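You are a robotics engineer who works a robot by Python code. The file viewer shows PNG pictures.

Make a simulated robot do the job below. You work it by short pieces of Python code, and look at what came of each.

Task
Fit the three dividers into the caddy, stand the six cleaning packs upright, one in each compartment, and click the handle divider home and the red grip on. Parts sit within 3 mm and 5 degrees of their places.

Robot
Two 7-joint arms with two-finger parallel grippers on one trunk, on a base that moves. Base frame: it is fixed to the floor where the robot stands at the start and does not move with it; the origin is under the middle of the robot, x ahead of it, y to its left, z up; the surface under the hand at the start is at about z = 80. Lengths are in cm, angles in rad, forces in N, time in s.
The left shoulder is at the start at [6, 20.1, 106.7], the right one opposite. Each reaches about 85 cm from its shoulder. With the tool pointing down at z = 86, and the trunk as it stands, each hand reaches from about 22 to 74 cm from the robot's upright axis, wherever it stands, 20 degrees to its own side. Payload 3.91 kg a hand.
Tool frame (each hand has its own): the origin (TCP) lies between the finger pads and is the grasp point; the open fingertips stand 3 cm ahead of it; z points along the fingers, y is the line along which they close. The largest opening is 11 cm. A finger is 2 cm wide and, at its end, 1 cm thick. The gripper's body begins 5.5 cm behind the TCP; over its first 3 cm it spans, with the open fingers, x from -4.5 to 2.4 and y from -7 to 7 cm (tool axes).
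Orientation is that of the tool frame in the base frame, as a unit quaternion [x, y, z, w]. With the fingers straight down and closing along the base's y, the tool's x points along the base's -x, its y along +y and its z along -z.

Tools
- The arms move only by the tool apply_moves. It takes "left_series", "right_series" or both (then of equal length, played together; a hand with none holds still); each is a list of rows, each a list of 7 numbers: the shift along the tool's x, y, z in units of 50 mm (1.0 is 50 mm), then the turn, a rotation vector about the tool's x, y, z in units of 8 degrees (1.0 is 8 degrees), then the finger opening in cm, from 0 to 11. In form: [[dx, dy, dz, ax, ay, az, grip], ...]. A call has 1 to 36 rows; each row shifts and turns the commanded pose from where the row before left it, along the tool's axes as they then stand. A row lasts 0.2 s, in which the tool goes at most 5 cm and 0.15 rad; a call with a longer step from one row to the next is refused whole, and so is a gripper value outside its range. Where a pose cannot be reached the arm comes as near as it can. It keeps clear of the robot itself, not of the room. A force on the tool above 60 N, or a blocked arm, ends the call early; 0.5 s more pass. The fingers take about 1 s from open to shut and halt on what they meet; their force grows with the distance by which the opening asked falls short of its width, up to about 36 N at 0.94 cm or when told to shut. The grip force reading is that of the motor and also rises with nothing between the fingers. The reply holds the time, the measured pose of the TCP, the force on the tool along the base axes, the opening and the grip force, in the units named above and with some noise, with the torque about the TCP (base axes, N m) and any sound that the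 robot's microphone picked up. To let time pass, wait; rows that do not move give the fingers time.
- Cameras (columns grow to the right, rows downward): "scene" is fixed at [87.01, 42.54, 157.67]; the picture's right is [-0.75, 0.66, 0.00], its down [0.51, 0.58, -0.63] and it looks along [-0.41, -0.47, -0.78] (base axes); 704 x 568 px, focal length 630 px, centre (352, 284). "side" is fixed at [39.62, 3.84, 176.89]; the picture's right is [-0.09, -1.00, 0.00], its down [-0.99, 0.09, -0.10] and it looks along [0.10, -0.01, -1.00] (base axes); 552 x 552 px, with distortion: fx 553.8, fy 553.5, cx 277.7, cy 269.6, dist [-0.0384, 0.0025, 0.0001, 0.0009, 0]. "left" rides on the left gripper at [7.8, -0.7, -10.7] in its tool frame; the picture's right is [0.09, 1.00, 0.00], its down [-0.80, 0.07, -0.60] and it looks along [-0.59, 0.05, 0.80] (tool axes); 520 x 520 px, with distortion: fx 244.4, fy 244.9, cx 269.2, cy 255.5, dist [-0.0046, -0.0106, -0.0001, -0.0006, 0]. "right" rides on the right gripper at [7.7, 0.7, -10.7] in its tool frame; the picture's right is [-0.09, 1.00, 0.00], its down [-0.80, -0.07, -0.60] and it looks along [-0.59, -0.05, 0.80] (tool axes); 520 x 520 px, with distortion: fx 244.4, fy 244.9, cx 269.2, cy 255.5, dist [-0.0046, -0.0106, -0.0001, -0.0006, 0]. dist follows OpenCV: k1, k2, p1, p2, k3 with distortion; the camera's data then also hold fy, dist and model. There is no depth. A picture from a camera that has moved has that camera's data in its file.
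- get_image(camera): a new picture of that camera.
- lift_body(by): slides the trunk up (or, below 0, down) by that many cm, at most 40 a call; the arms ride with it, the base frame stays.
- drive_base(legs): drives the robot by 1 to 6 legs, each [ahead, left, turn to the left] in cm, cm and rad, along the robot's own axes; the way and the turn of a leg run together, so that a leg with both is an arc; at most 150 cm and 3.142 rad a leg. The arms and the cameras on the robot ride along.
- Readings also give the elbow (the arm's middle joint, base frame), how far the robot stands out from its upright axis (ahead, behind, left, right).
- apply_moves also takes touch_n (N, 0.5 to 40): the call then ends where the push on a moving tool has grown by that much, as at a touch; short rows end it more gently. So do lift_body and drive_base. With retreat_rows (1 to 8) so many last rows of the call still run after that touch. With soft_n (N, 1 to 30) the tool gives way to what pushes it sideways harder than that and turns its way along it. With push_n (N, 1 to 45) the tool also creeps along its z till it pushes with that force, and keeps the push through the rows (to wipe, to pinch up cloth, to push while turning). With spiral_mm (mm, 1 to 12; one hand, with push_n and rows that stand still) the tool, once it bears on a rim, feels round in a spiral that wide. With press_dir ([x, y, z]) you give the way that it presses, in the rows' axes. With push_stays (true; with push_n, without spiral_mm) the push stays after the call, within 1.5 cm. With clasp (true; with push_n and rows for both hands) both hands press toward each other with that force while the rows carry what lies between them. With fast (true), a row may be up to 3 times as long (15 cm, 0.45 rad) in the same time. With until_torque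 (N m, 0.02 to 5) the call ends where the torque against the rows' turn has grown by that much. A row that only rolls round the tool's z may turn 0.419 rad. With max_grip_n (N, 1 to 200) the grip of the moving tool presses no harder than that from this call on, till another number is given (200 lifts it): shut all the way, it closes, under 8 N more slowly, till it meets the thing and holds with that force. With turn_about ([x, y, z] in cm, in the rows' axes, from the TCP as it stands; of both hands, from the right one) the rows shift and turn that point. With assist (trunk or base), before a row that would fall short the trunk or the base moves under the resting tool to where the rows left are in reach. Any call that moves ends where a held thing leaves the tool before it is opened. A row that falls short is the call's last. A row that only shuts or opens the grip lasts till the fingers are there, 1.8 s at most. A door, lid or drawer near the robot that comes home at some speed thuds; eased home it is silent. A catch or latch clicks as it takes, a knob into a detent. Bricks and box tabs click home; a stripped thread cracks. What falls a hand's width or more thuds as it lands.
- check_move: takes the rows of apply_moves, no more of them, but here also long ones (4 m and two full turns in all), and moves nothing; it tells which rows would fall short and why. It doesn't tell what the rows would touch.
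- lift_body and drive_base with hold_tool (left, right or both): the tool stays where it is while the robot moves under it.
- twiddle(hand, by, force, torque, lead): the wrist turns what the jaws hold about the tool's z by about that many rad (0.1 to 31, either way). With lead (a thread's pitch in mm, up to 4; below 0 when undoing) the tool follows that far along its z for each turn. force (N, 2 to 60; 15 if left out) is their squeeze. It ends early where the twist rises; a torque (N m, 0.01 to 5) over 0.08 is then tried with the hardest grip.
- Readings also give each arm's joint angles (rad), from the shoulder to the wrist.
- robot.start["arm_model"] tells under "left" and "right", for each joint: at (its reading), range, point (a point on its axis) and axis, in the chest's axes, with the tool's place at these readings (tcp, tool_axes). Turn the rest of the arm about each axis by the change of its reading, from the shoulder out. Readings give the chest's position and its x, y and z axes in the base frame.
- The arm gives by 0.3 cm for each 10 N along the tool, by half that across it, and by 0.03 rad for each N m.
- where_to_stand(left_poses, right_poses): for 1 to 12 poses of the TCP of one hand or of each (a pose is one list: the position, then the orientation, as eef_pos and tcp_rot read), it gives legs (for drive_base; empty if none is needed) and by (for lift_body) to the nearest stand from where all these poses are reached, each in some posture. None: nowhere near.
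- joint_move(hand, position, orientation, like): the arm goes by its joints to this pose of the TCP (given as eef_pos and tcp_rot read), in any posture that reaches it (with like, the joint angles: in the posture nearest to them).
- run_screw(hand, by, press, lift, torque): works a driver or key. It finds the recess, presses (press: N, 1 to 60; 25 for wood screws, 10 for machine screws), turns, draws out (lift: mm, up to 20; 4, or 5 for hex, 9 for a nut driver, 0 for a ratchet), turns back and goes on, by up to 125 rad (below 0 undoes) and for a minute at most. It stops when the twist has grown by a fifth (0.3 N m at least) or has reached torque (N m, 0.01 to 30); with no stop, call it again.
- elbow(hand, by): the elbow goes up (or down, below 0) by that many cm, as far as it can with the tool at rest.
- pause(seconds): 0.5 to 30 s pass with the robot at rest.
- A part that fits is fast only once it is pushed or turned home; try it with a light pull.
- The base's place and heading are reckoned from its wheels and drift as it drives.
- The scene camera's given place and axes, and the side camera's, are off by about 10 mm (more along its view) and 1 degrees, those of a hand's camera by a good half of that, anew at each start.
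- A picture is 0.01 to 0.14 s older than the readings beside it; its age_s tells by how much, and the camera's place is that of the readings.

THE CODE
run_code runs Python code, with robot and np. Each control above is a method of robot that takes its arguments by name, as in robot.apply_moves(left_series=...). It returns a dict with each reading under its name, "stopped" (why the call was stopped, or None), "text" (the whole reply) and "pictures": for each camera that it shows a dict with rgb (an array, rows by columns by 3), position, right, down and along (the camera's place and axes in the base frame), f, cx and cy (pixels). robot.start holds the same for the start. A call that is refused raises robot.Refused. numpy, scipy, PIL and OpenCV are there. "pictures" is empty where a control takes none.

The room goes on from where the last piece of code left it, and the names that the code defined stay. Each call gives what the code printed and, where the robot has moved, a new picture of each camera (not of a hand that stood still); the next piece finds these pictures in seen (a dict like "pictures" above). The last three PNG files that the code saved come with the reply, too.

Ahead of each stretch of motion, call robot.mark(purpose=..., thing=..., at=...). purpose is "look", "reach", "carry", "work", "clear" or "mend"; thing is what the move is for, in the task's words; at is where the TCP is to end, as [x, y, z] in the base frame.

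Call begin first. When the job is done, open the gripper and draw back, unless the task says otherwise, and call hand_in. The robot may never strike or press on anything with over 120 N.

Request:
begin()

```text
The code runs in /workdir/runs/start0.
clock: 0.0
left_eef_pos: [43.72, 23.46, 108.33]
left_tcp_rot: [0.001, 1.0, 0.0, -0.002]
left_ft_force: [0.4, -0.1, 0.0]
left_torque: [-0.03, -0.02, -0.01]
left_grip_width: 10.99
left_gripper_force: 0.0
left_joint angles: [-0.127, 0.255, -0.009, 1.665, -0.361, 1.285, 0.234]
left_elbow: [14.41, 30.26, 137.73]
right_eef_pos: [37.04, -7.28, 115.53]
right_tcp_rot: [0.0, 1.0, 0.0, -0.001]
right_ft_force: [0.0, 0.2, -1.1]
right_torque: [0.01, 0.02, -0.02]
right_grip_width: 11.0
right_gripper_force: 0.0
right_joint angles: [-0.517, 0.246, 0.129, 1.635, -0.311, 1.484, 0.705]
right_elbow: [13.24, -27.64, 138.82]
trunk travel left (down, up): [-51.1, 7.9]
robot x, y, heading: [-0.05, 0.13, -0.005]
stands out: [48.2, 28.7, 37.0, 34.9]
chest position: [0.16, -0.0, 106.64]
chest axes: [[1.0, 0.0, -0.0015], [0.0, 1.0, -0.0003], [0.0015, 0.0003, 1.0]]
at 0 s; pictures: scene, right, left, side
```

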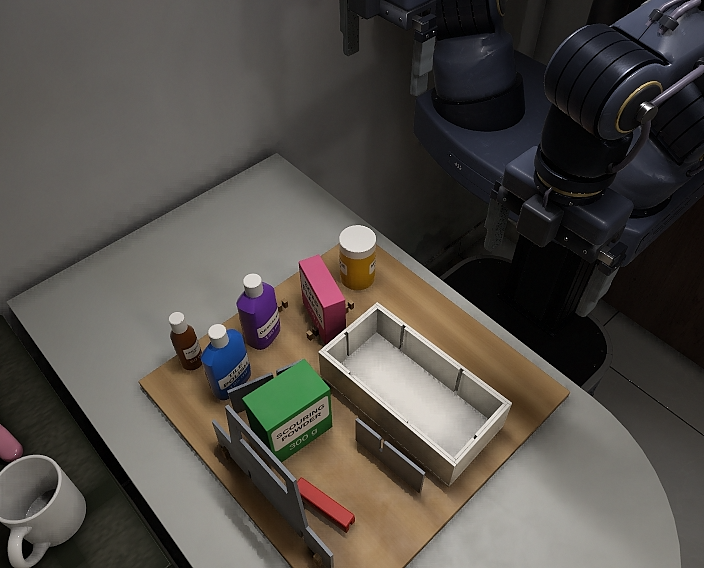

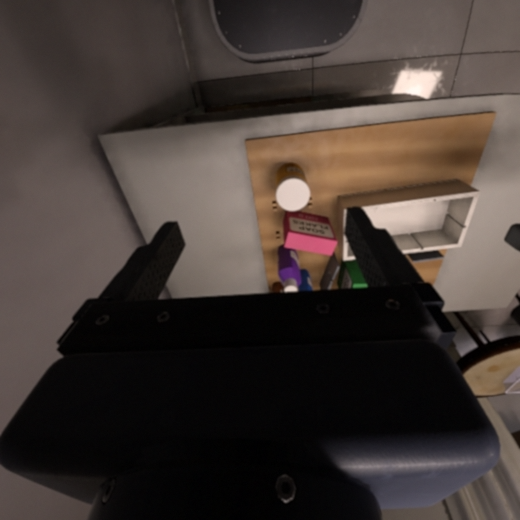

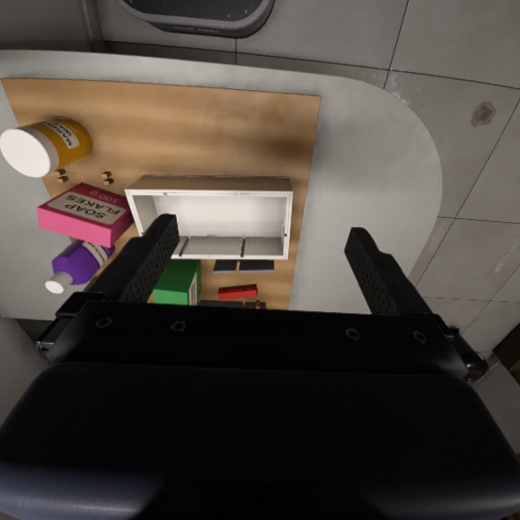

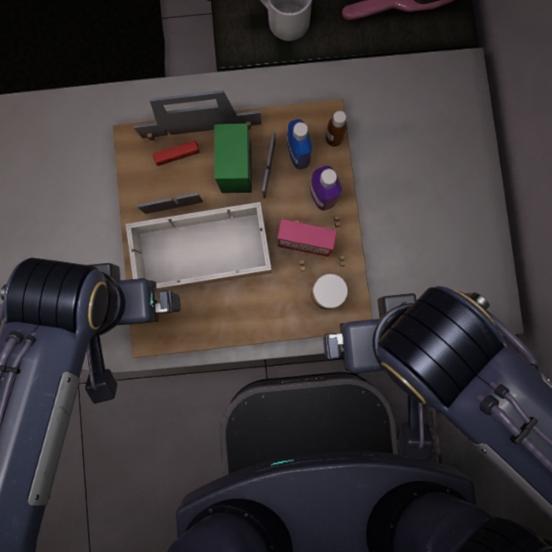

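```python
from PIL import Image
import cv2, json
st=robot.start
print(st.keys())
for k,v in st['pictures'].items():
    print(k,{a:(b if a!='rgb' else b.shape) for a,b in v.items()})
print(st['arm_model'])
def crop(p,box,s,name):
    im=Image.fromarray(p['rgb']).crop(box)
    im=im.resize((int(im.width*s),int(im.height*s)),Image.LANCZOS); im.save(name)
P0=st['pictures']
crop(P0['scene'],(130,210,580,568),3,'a.png')
crop(P0['side'],(100,80,390,370),4,'b.png')
crop(P0['left'],(0,80,340,330),4,'c.png')
```

```text
dict_keys(['stopped', 'text', 'clock', 'left_eef_pos', 'left_tcp_rot', 'left_ft_force', 'left_torque', 'left_grip_width', 'left_gripper_force', 'left_joint angles', 'left_elbow', 'right_eef_pos', 'right_tcp_rot', 'right_ft_force', 'right_torque', 'right_grip_width', 'right_gripper_force', 'right_joint angles', 'right_elbow', 'trunk travel left (down, up)', 'robot x, y, heading', 'stands out', 'chest position', 'chest axes', 'pictures', 'arm_model'])
scene {'position': array([ 87.01,  42.54, 157.67]), 'right': array([-0.7523,  0.6588,  0.    ]), 'down': array([ 0.512 ,  0.5847, -0.6293]), 'along': array([-0.4146, -0.4734, -0.7772]), 'f': 630.3, 'cx': 352.0, 'cy': 284.0, 'age_s': 0.027, 'rgb': (568, 704, 3)}
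right {'position': array([ 29.17,  -6.6 , 126.22]), 'right': array([8.96e-02, 9.96e-01, 8.00e-04]), 'down': array([ 0.8012, -0.0726,  0.5939]), 'along': array([ 0.5915, -0.0525, -0.8045]), 'f': 244.4, 'cx': 269.2, 'cy': 255.5, 'fy': 244.9, 'dist': array([-0.0046, -0.0106, -0.0001, -0.0006,  0.    ]), 'model': 'radial', 'age_s': 0.029, 'rgb': (520, 520, 3)}
left {'position': array([ 36.04,  22.81, 119.19]), 'right': array([-0.088 ,  0.9961, -0.0014]), 'down': array([0.8016, 0.0716, 0.5937]), 'along': array([ 0.5914,  0.0511, -0.8047]), 'f': 244.4, 'cx': 269.2, 'cy': 255.5, 'fy': 244.9, 'dist': array([-0.0046, -0.0106, -0.0001, -0.0006,  0.    ]), 'model': 'radial', 'age_s': 0.02, 'rgb': (520, 520, 3)}
side {'position': array([ 39.62,   3.84, 176.89]), 'right': array([-0.09  , -0.9959,  0.    ]), 'down': array([-0.9911,  0.0896, -0.0983]), 'along': array([ 0.0979, -0.0089, -0.9952]), 'f': 553.8, 'cx': 277.7, 'cy': 269.6, 'fy': 553.5, 'dist': array([-0.0384,  0.0025,  0.0001,  0.0009,  0.    ]), 'model': 'radial', 'age_s': 0.032, 'rgb': (552, 552, 3)}
{'left': {'at': [-0.12741, 0.25464, -0.0082, 1.66452, -0.36076, 1.28386, 0.23318], 'range': [[-2.25147, 2.25147], [-1.46608, 2.05949], [-2.56563, 2.56563], [0.03491, 2.6529], [-2.86234, 2.86234], [-2.00713, 2.00713], [-3.00197, 3.00197]], 'point': [[5.86, 14.59, -15.08], [5.84, 20.11, 0.04], [8.36, 23.16, 9.37], [14.24, 30.3, 31.15], [23.56, 28.09, 28.34], [43.37, 23.39, 22.38], [43.39, 23.39, 15.38]], 'axis': [[-0.0014, 0.3426, 0.9395], [0.1276, 0.9319, -0.3396], [-0.2485, -0.3015, -0.9205], [0.1197, 0.9335, -0.338], [-0.9337, 0.2215, 0.2812], [0.2311, 0.9729, 0.0007], [-0.002, -0.0003, 1.0]], 'slides': [False, False, False, False, False, False, False], 'tcp': [43.42, 23.39, 1.88], 'tool_axes': [[-1.0, 0.0, -0.002], [0.0, 1.0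, 0.0003], [0.002, 0.0003, -1.0]]}, 'right': {'at': [-0.51609, 0.24574, 0.12846, 1.63537, -0.31049, 1.48318, 0.70581], 'range': [[-2.25147, 2.25147], [-1.46608, 2.05949], [-2.56563, 2.56563], [0.03491, 2.6529], [-2.86234, 2.86234], [-2.00713, 2.00713], [-3.00197, 3.00197]], 'point': [[5.86, -14.65, -15.09], [5.84, -20.17, 0.02], [7.97, -22.41, 9.68], [12.95, -27.61, 32.22], [20.52, -21.16, 31.36], [36.61, -7.45, 29.54], [36.62, -7.45, 22.54]], 'axis': [[0.0014, 0.3432, -0.9393], [-0.4939, 0.8169, 0.2978], [0.2102, -0.2201, 0.9526], [-0.5979, 0.7419, 0.3034], [0.7583, 0.6462, -0.0859], [-0.6487, 0.7611, -0.001], [0.0019, 0.0003, -1.0]], 'slides': [False, False, False, False, False, False, False], 'tcp': [36.65, -7.44, 9.04], 'tool_axes': [[-1.0, 0.0, -0.0019], [0.0, 1.0, 0.0003], [0.0019, 0.0003, -1.0]]}}
at 0 s; pictures: a.png, b.png, c.png
```

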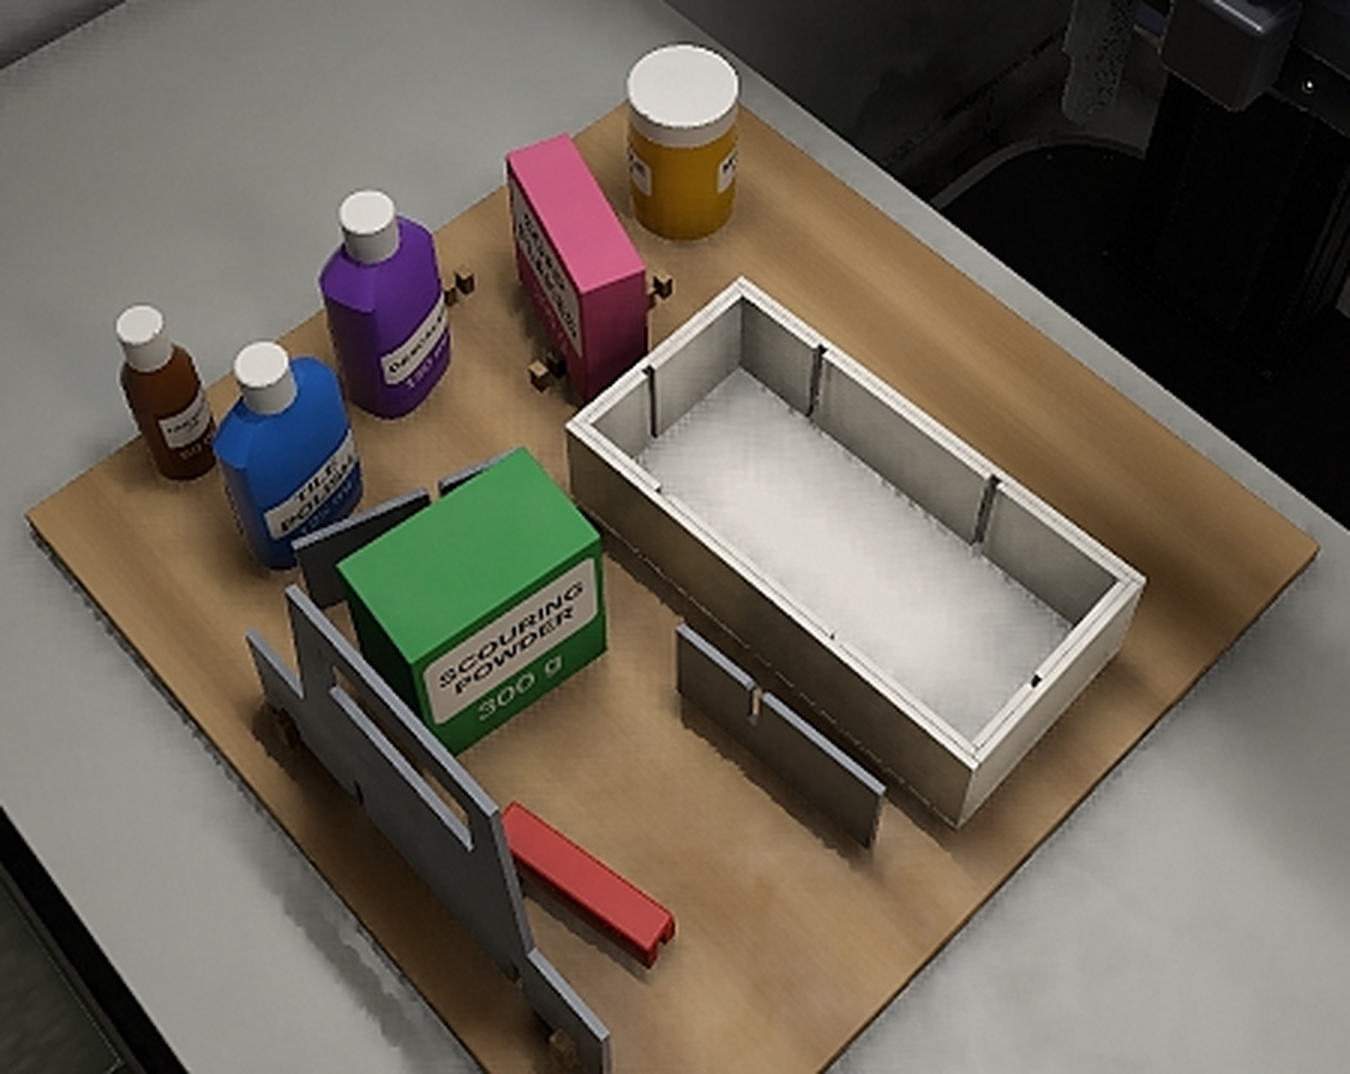

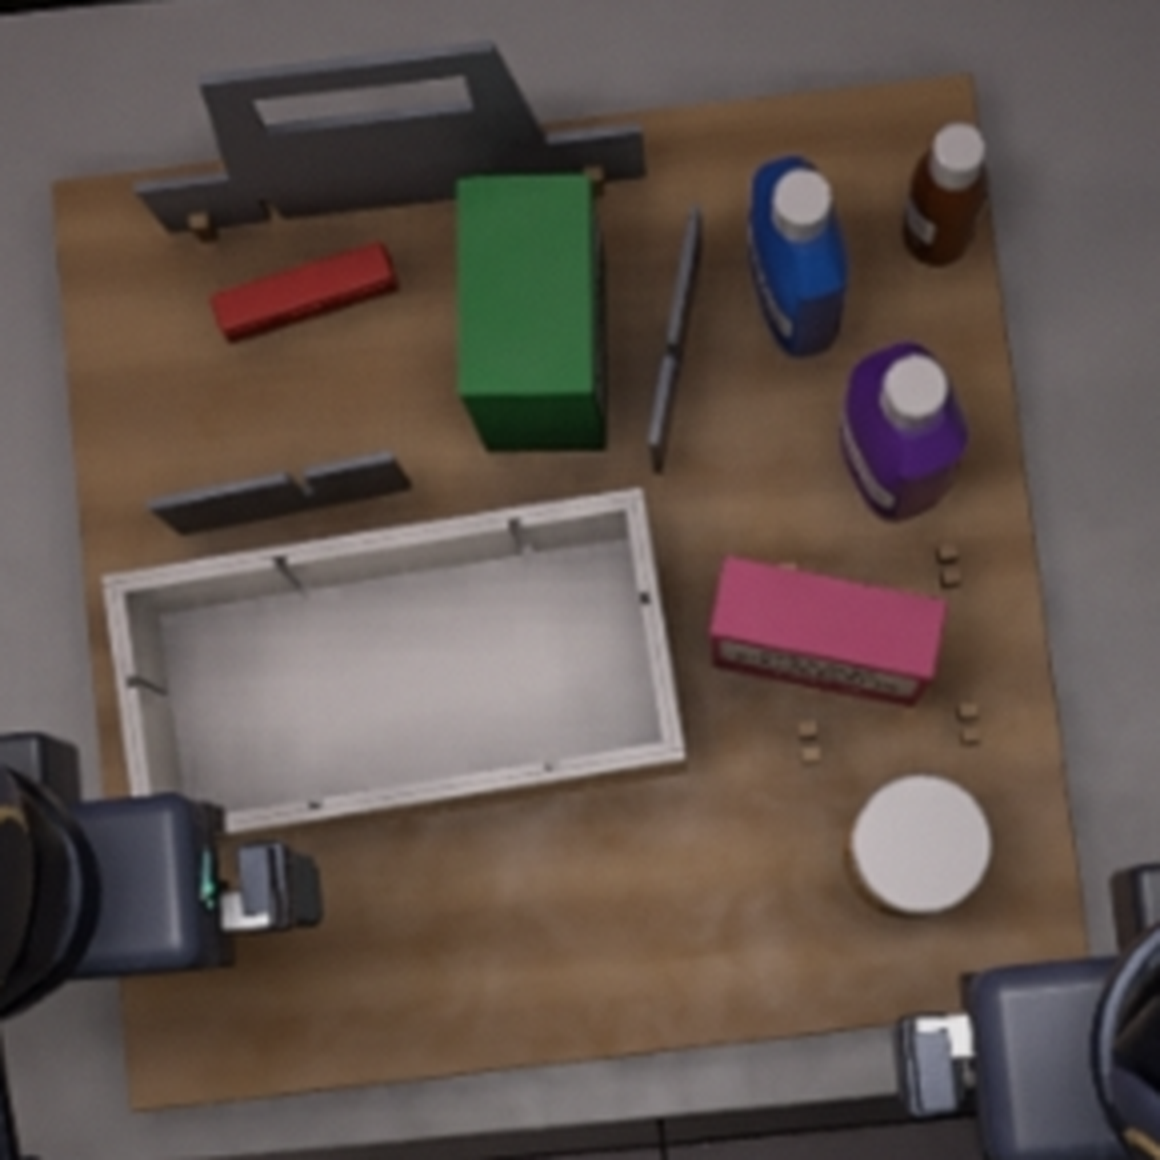

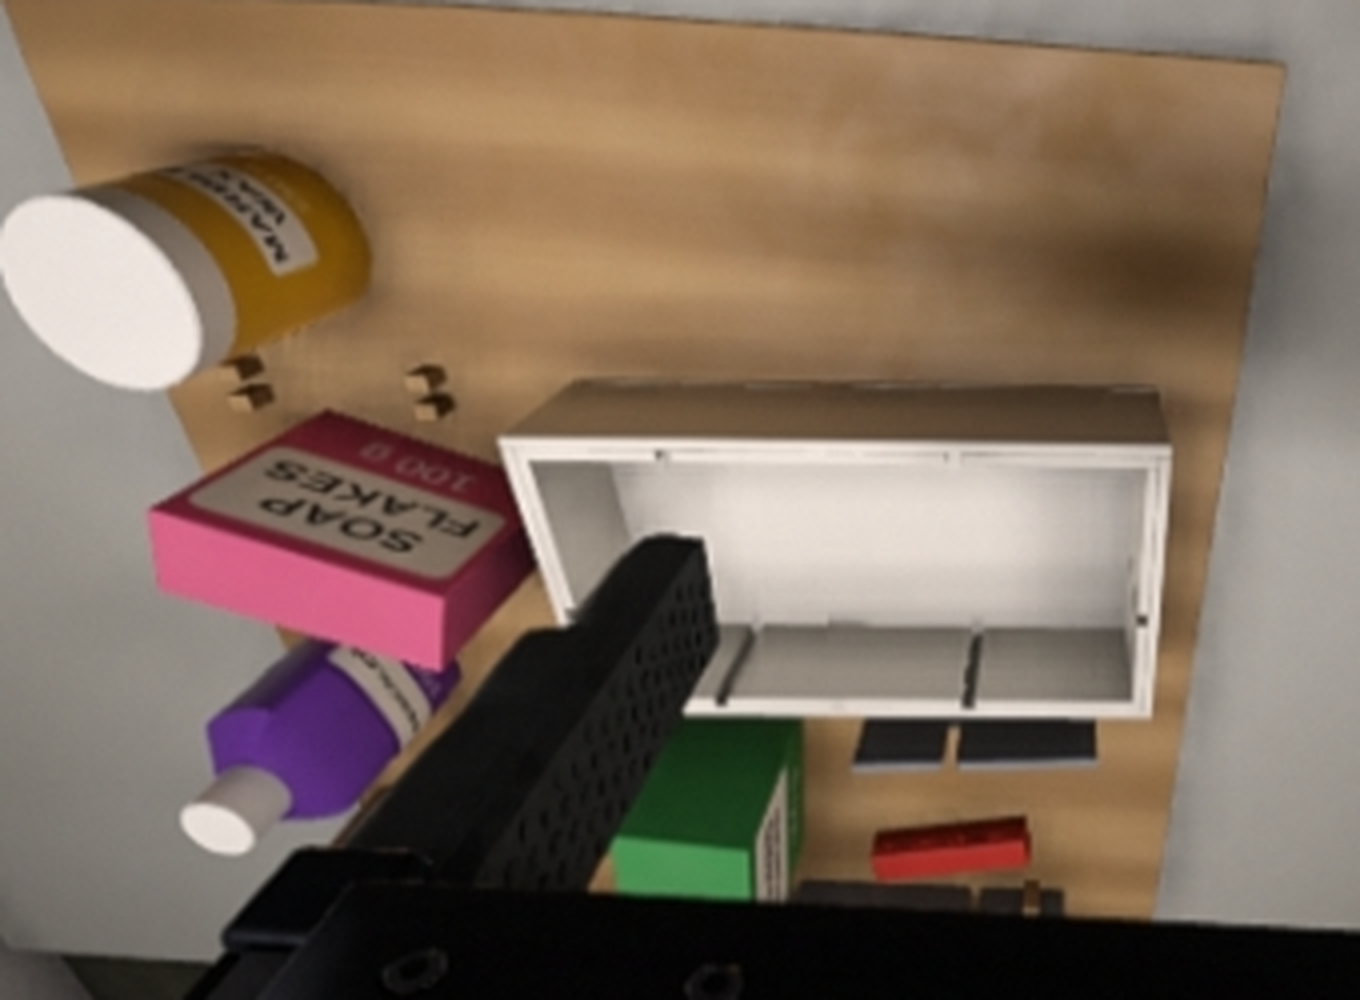

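```python
from PIL import ImageDraw
from scipy.spatial.transform import Rotation as Rot
from scipy.optimize import least_squares
def avg(cam,n=8):
    acc=None
    for i in range(n):
        r=robot.get_image(camera=cam); p=r['pictures'][cam]
        acc=p['rgb'].astype(float) if acc is None else acc+p['rgb']
    q=dict(p); q['rgb']=np.clip(acc/n+.5,0,255).astype(np.uint8); q['r']={k:v for k,v in r.items() if k not in('pictures',)}; q['cam']=cam
    return q
A0={c:avg(c) for c in ['scene','side','left','right']}
print(A0['left']['r'])
def zoom(p,box,s,name,pts=None,lines=None,gamma=1.0,step=10):
    x0,y0,x1,y1=box
    a=p['rgb'][y0:y1,x0:x1].astype(np.float32)/255
    a=(np.clip(cv2.resize(a,None,fx=s,fy=s,interpolation=cv2.INTER_CUBIC),0,1)**gamma*255).astype(np.uint8)
    im=Image.fromarray(a); d=ImageDraw.Draw(im)
    # continuous coords: pixel i covers [i,i+1)
    for x in range((x0//step+1)*step,x1,step):
        d.line([((x-x0)*s,0),((x-x0)*s,8)],fill=(255,255,0)); d.text(((x-x0)*s+2,8),str(x),fill=(255,255,0))
    for y in range((y0//step+1)*step,y1,step):
        d.line([(0,(y-y0)*s),(8,(y-y0)*s)],fill=(255,255,0)); d.text((10,(y-y0)*s-4),str(y),fill=(255,255,0))
    if pts is not None:
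        for u,v in pts:
            X,Y=(u-x0)*s,(v-y0)*s
            d.line([(X-4,Y),(X+4,Y)],fill=(0,255,255)); d.line([(X,Y-4),(X,Y+4)],fill=(0,255,255))
    if lines is not None:
        for L in lines:
            d.line([((u-x0)*s,(v-y0)*s) for u,v in L],fill=(0,255,0))
    im.save(name)
zoom(A0['scene'],(310,295,520,500),6,'a.png',gamma=.8)
zoom(A0['side'],(118,180,288,300),8,'b.png',gamma=.8)
zoom(A0['left'],(115,165,305,315),7,'c.png',gamma=.8)
```

```text
{'stopped': None, 'text': 'taken', 'taken': ''}
at 0 s; pictures: a.png, b.png, c.png
```

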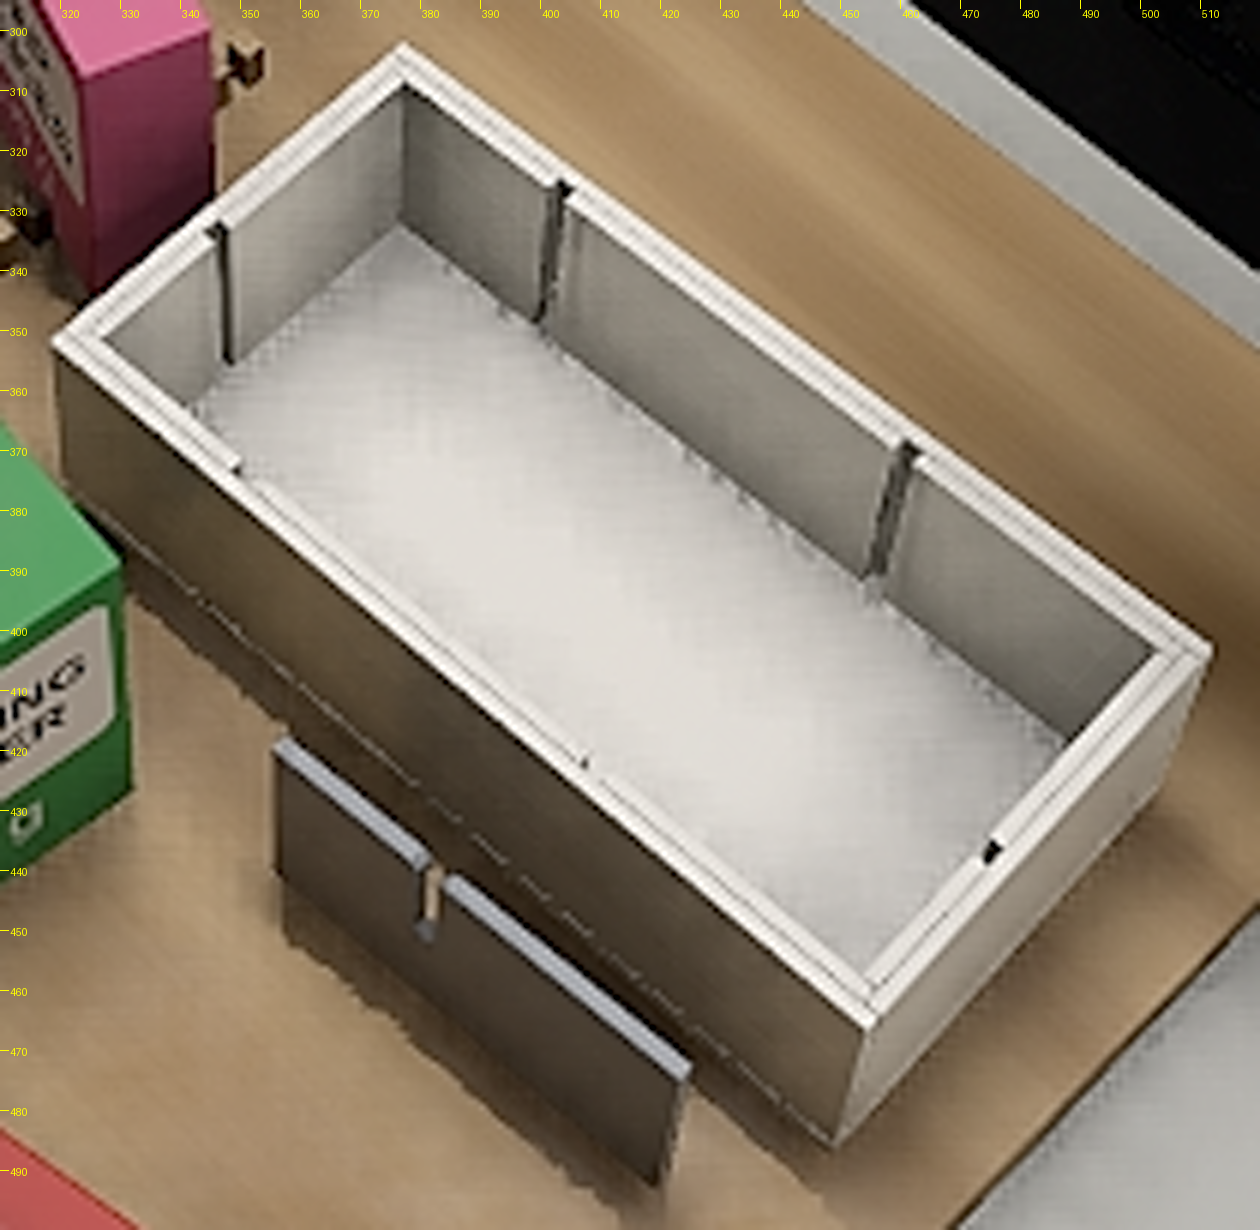

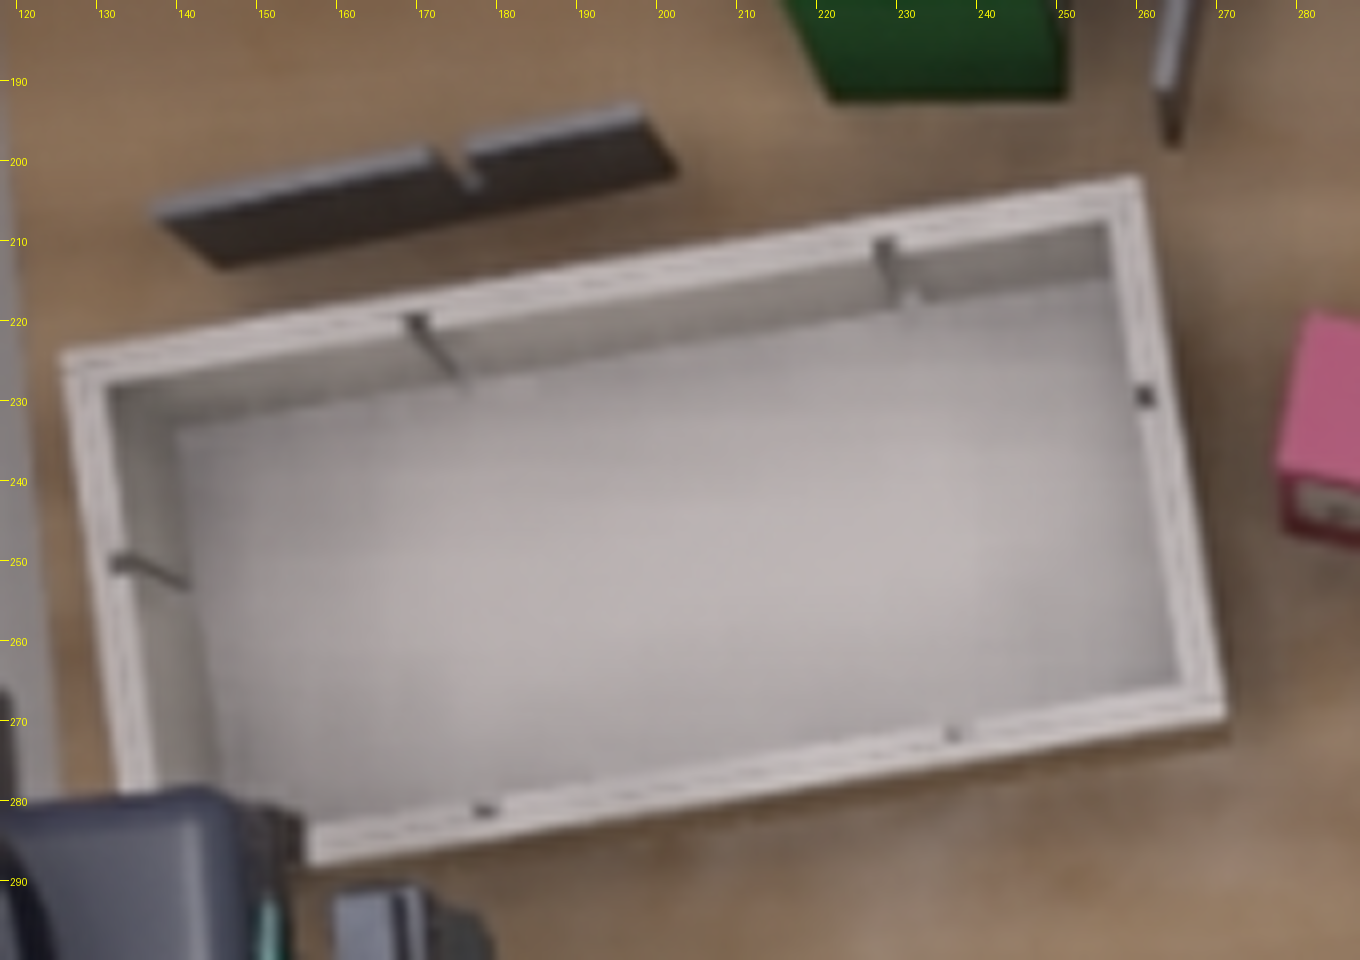

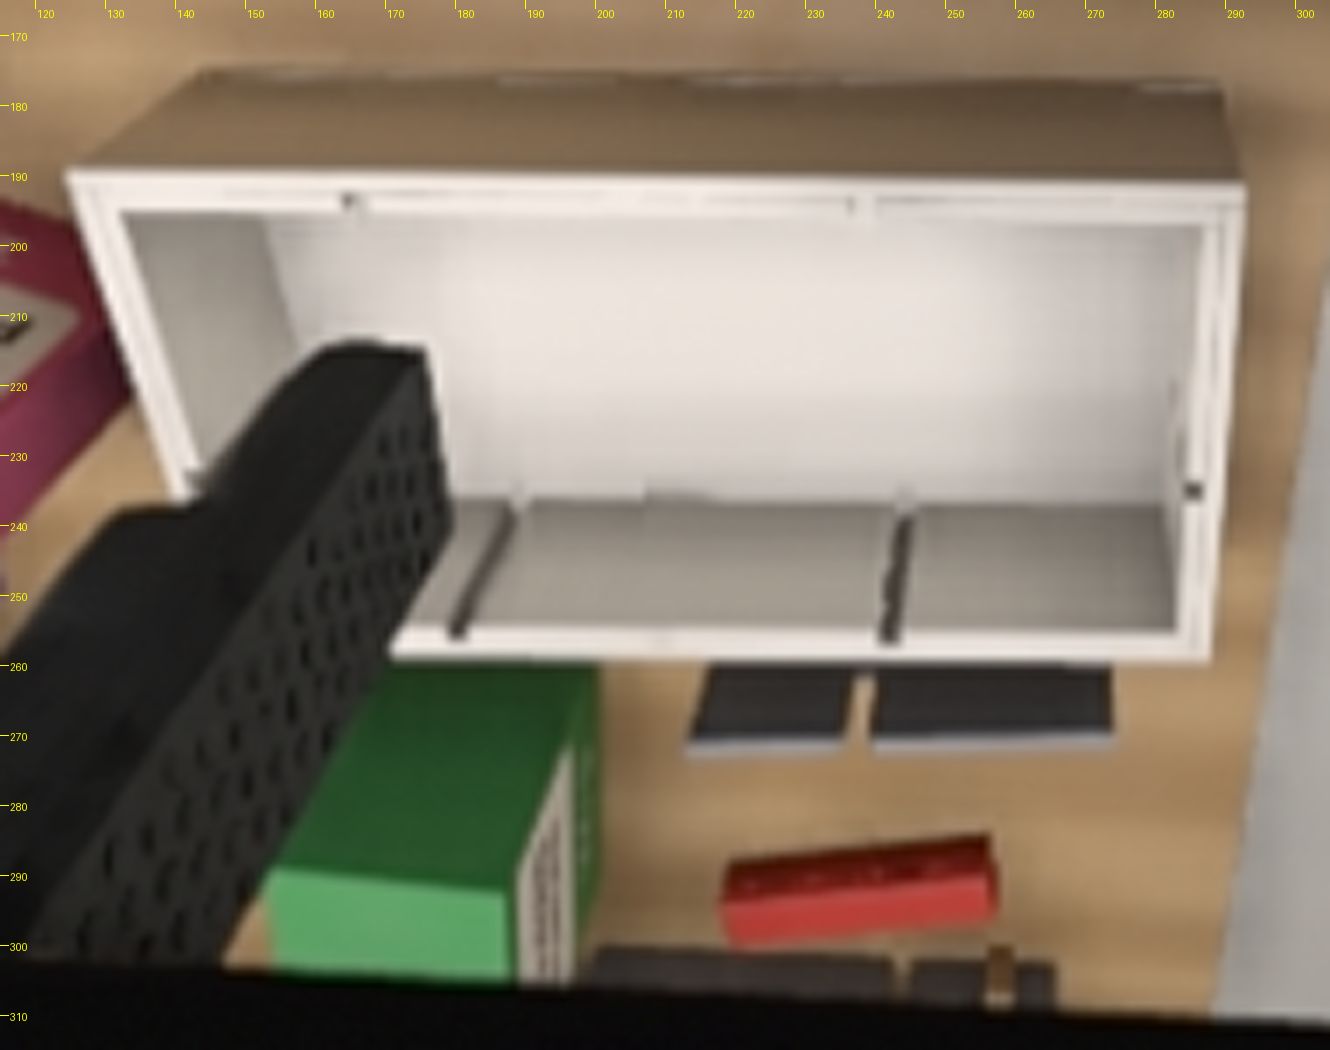

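```python
zoom(A0['right'],(235,100,505,305),5,'a.png',gamma=.7)
zoom(A0['side'],(105,85,285,205),8,'b.png',gamma=.7)
zoom(A0['scene'],(200,350,380,568),6,'c.png',gamma=.6)
```

```text
at 0 s; pictures: a.png, b.png, c.png
```

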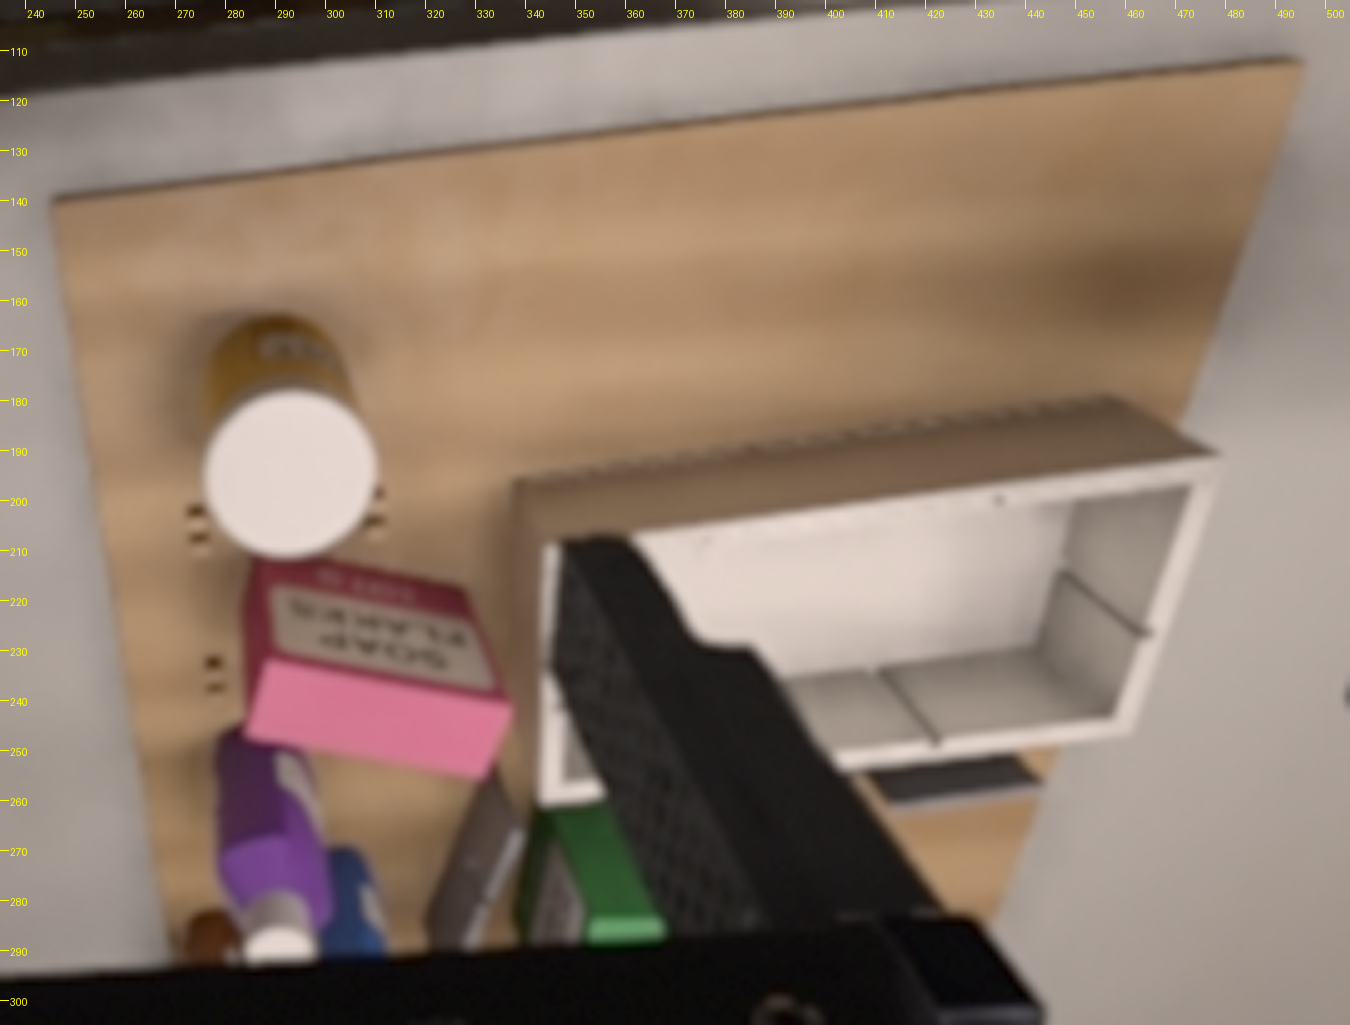

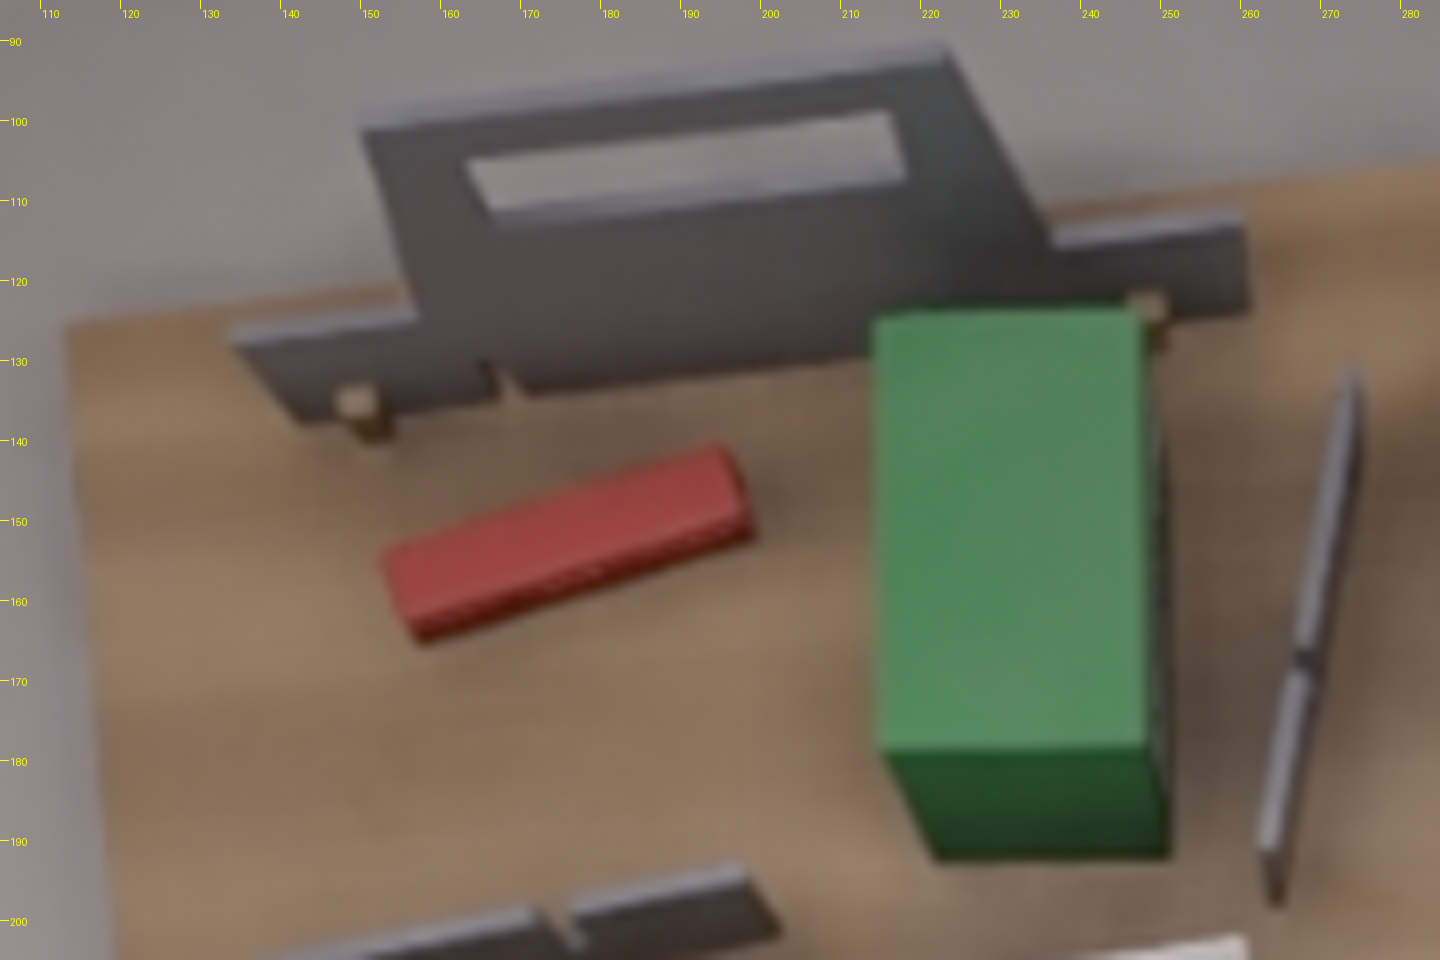

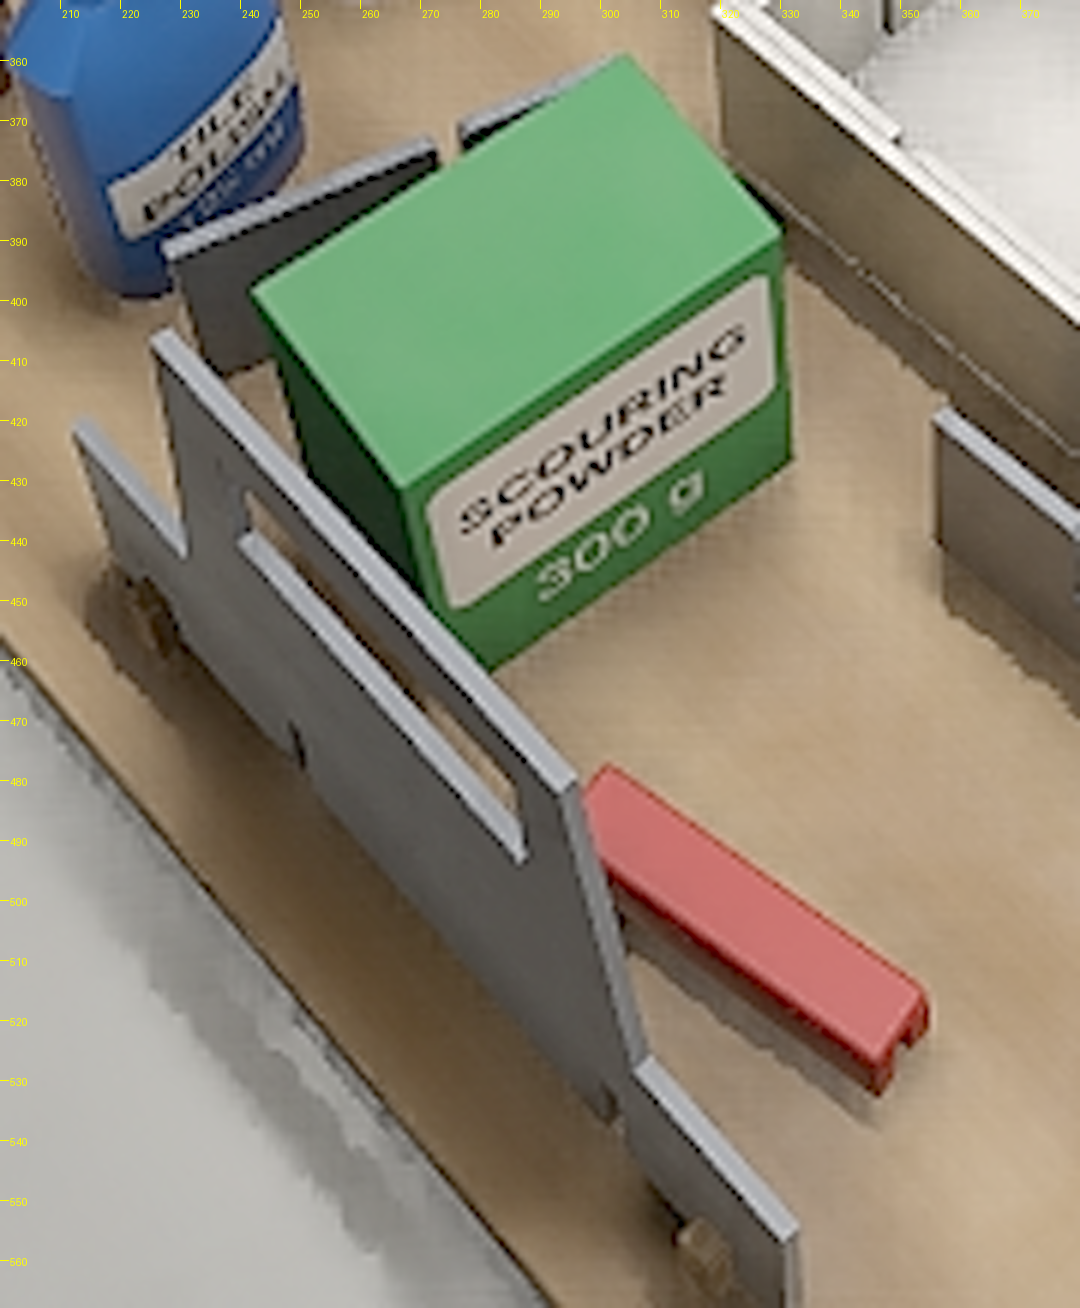

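```python
zoom(A0['scene'],(130,215,390,415),5,'a.png',gamma=.7)
zoom(A0['side'],(255,90,385,350),5,'b.png',gamma=.7)
zoom(A0['left'],(0,70,180,310),5,'c.png',gamma=.7)
```

```text
at 0 s; pictures: a.png, b.png, c.png
```

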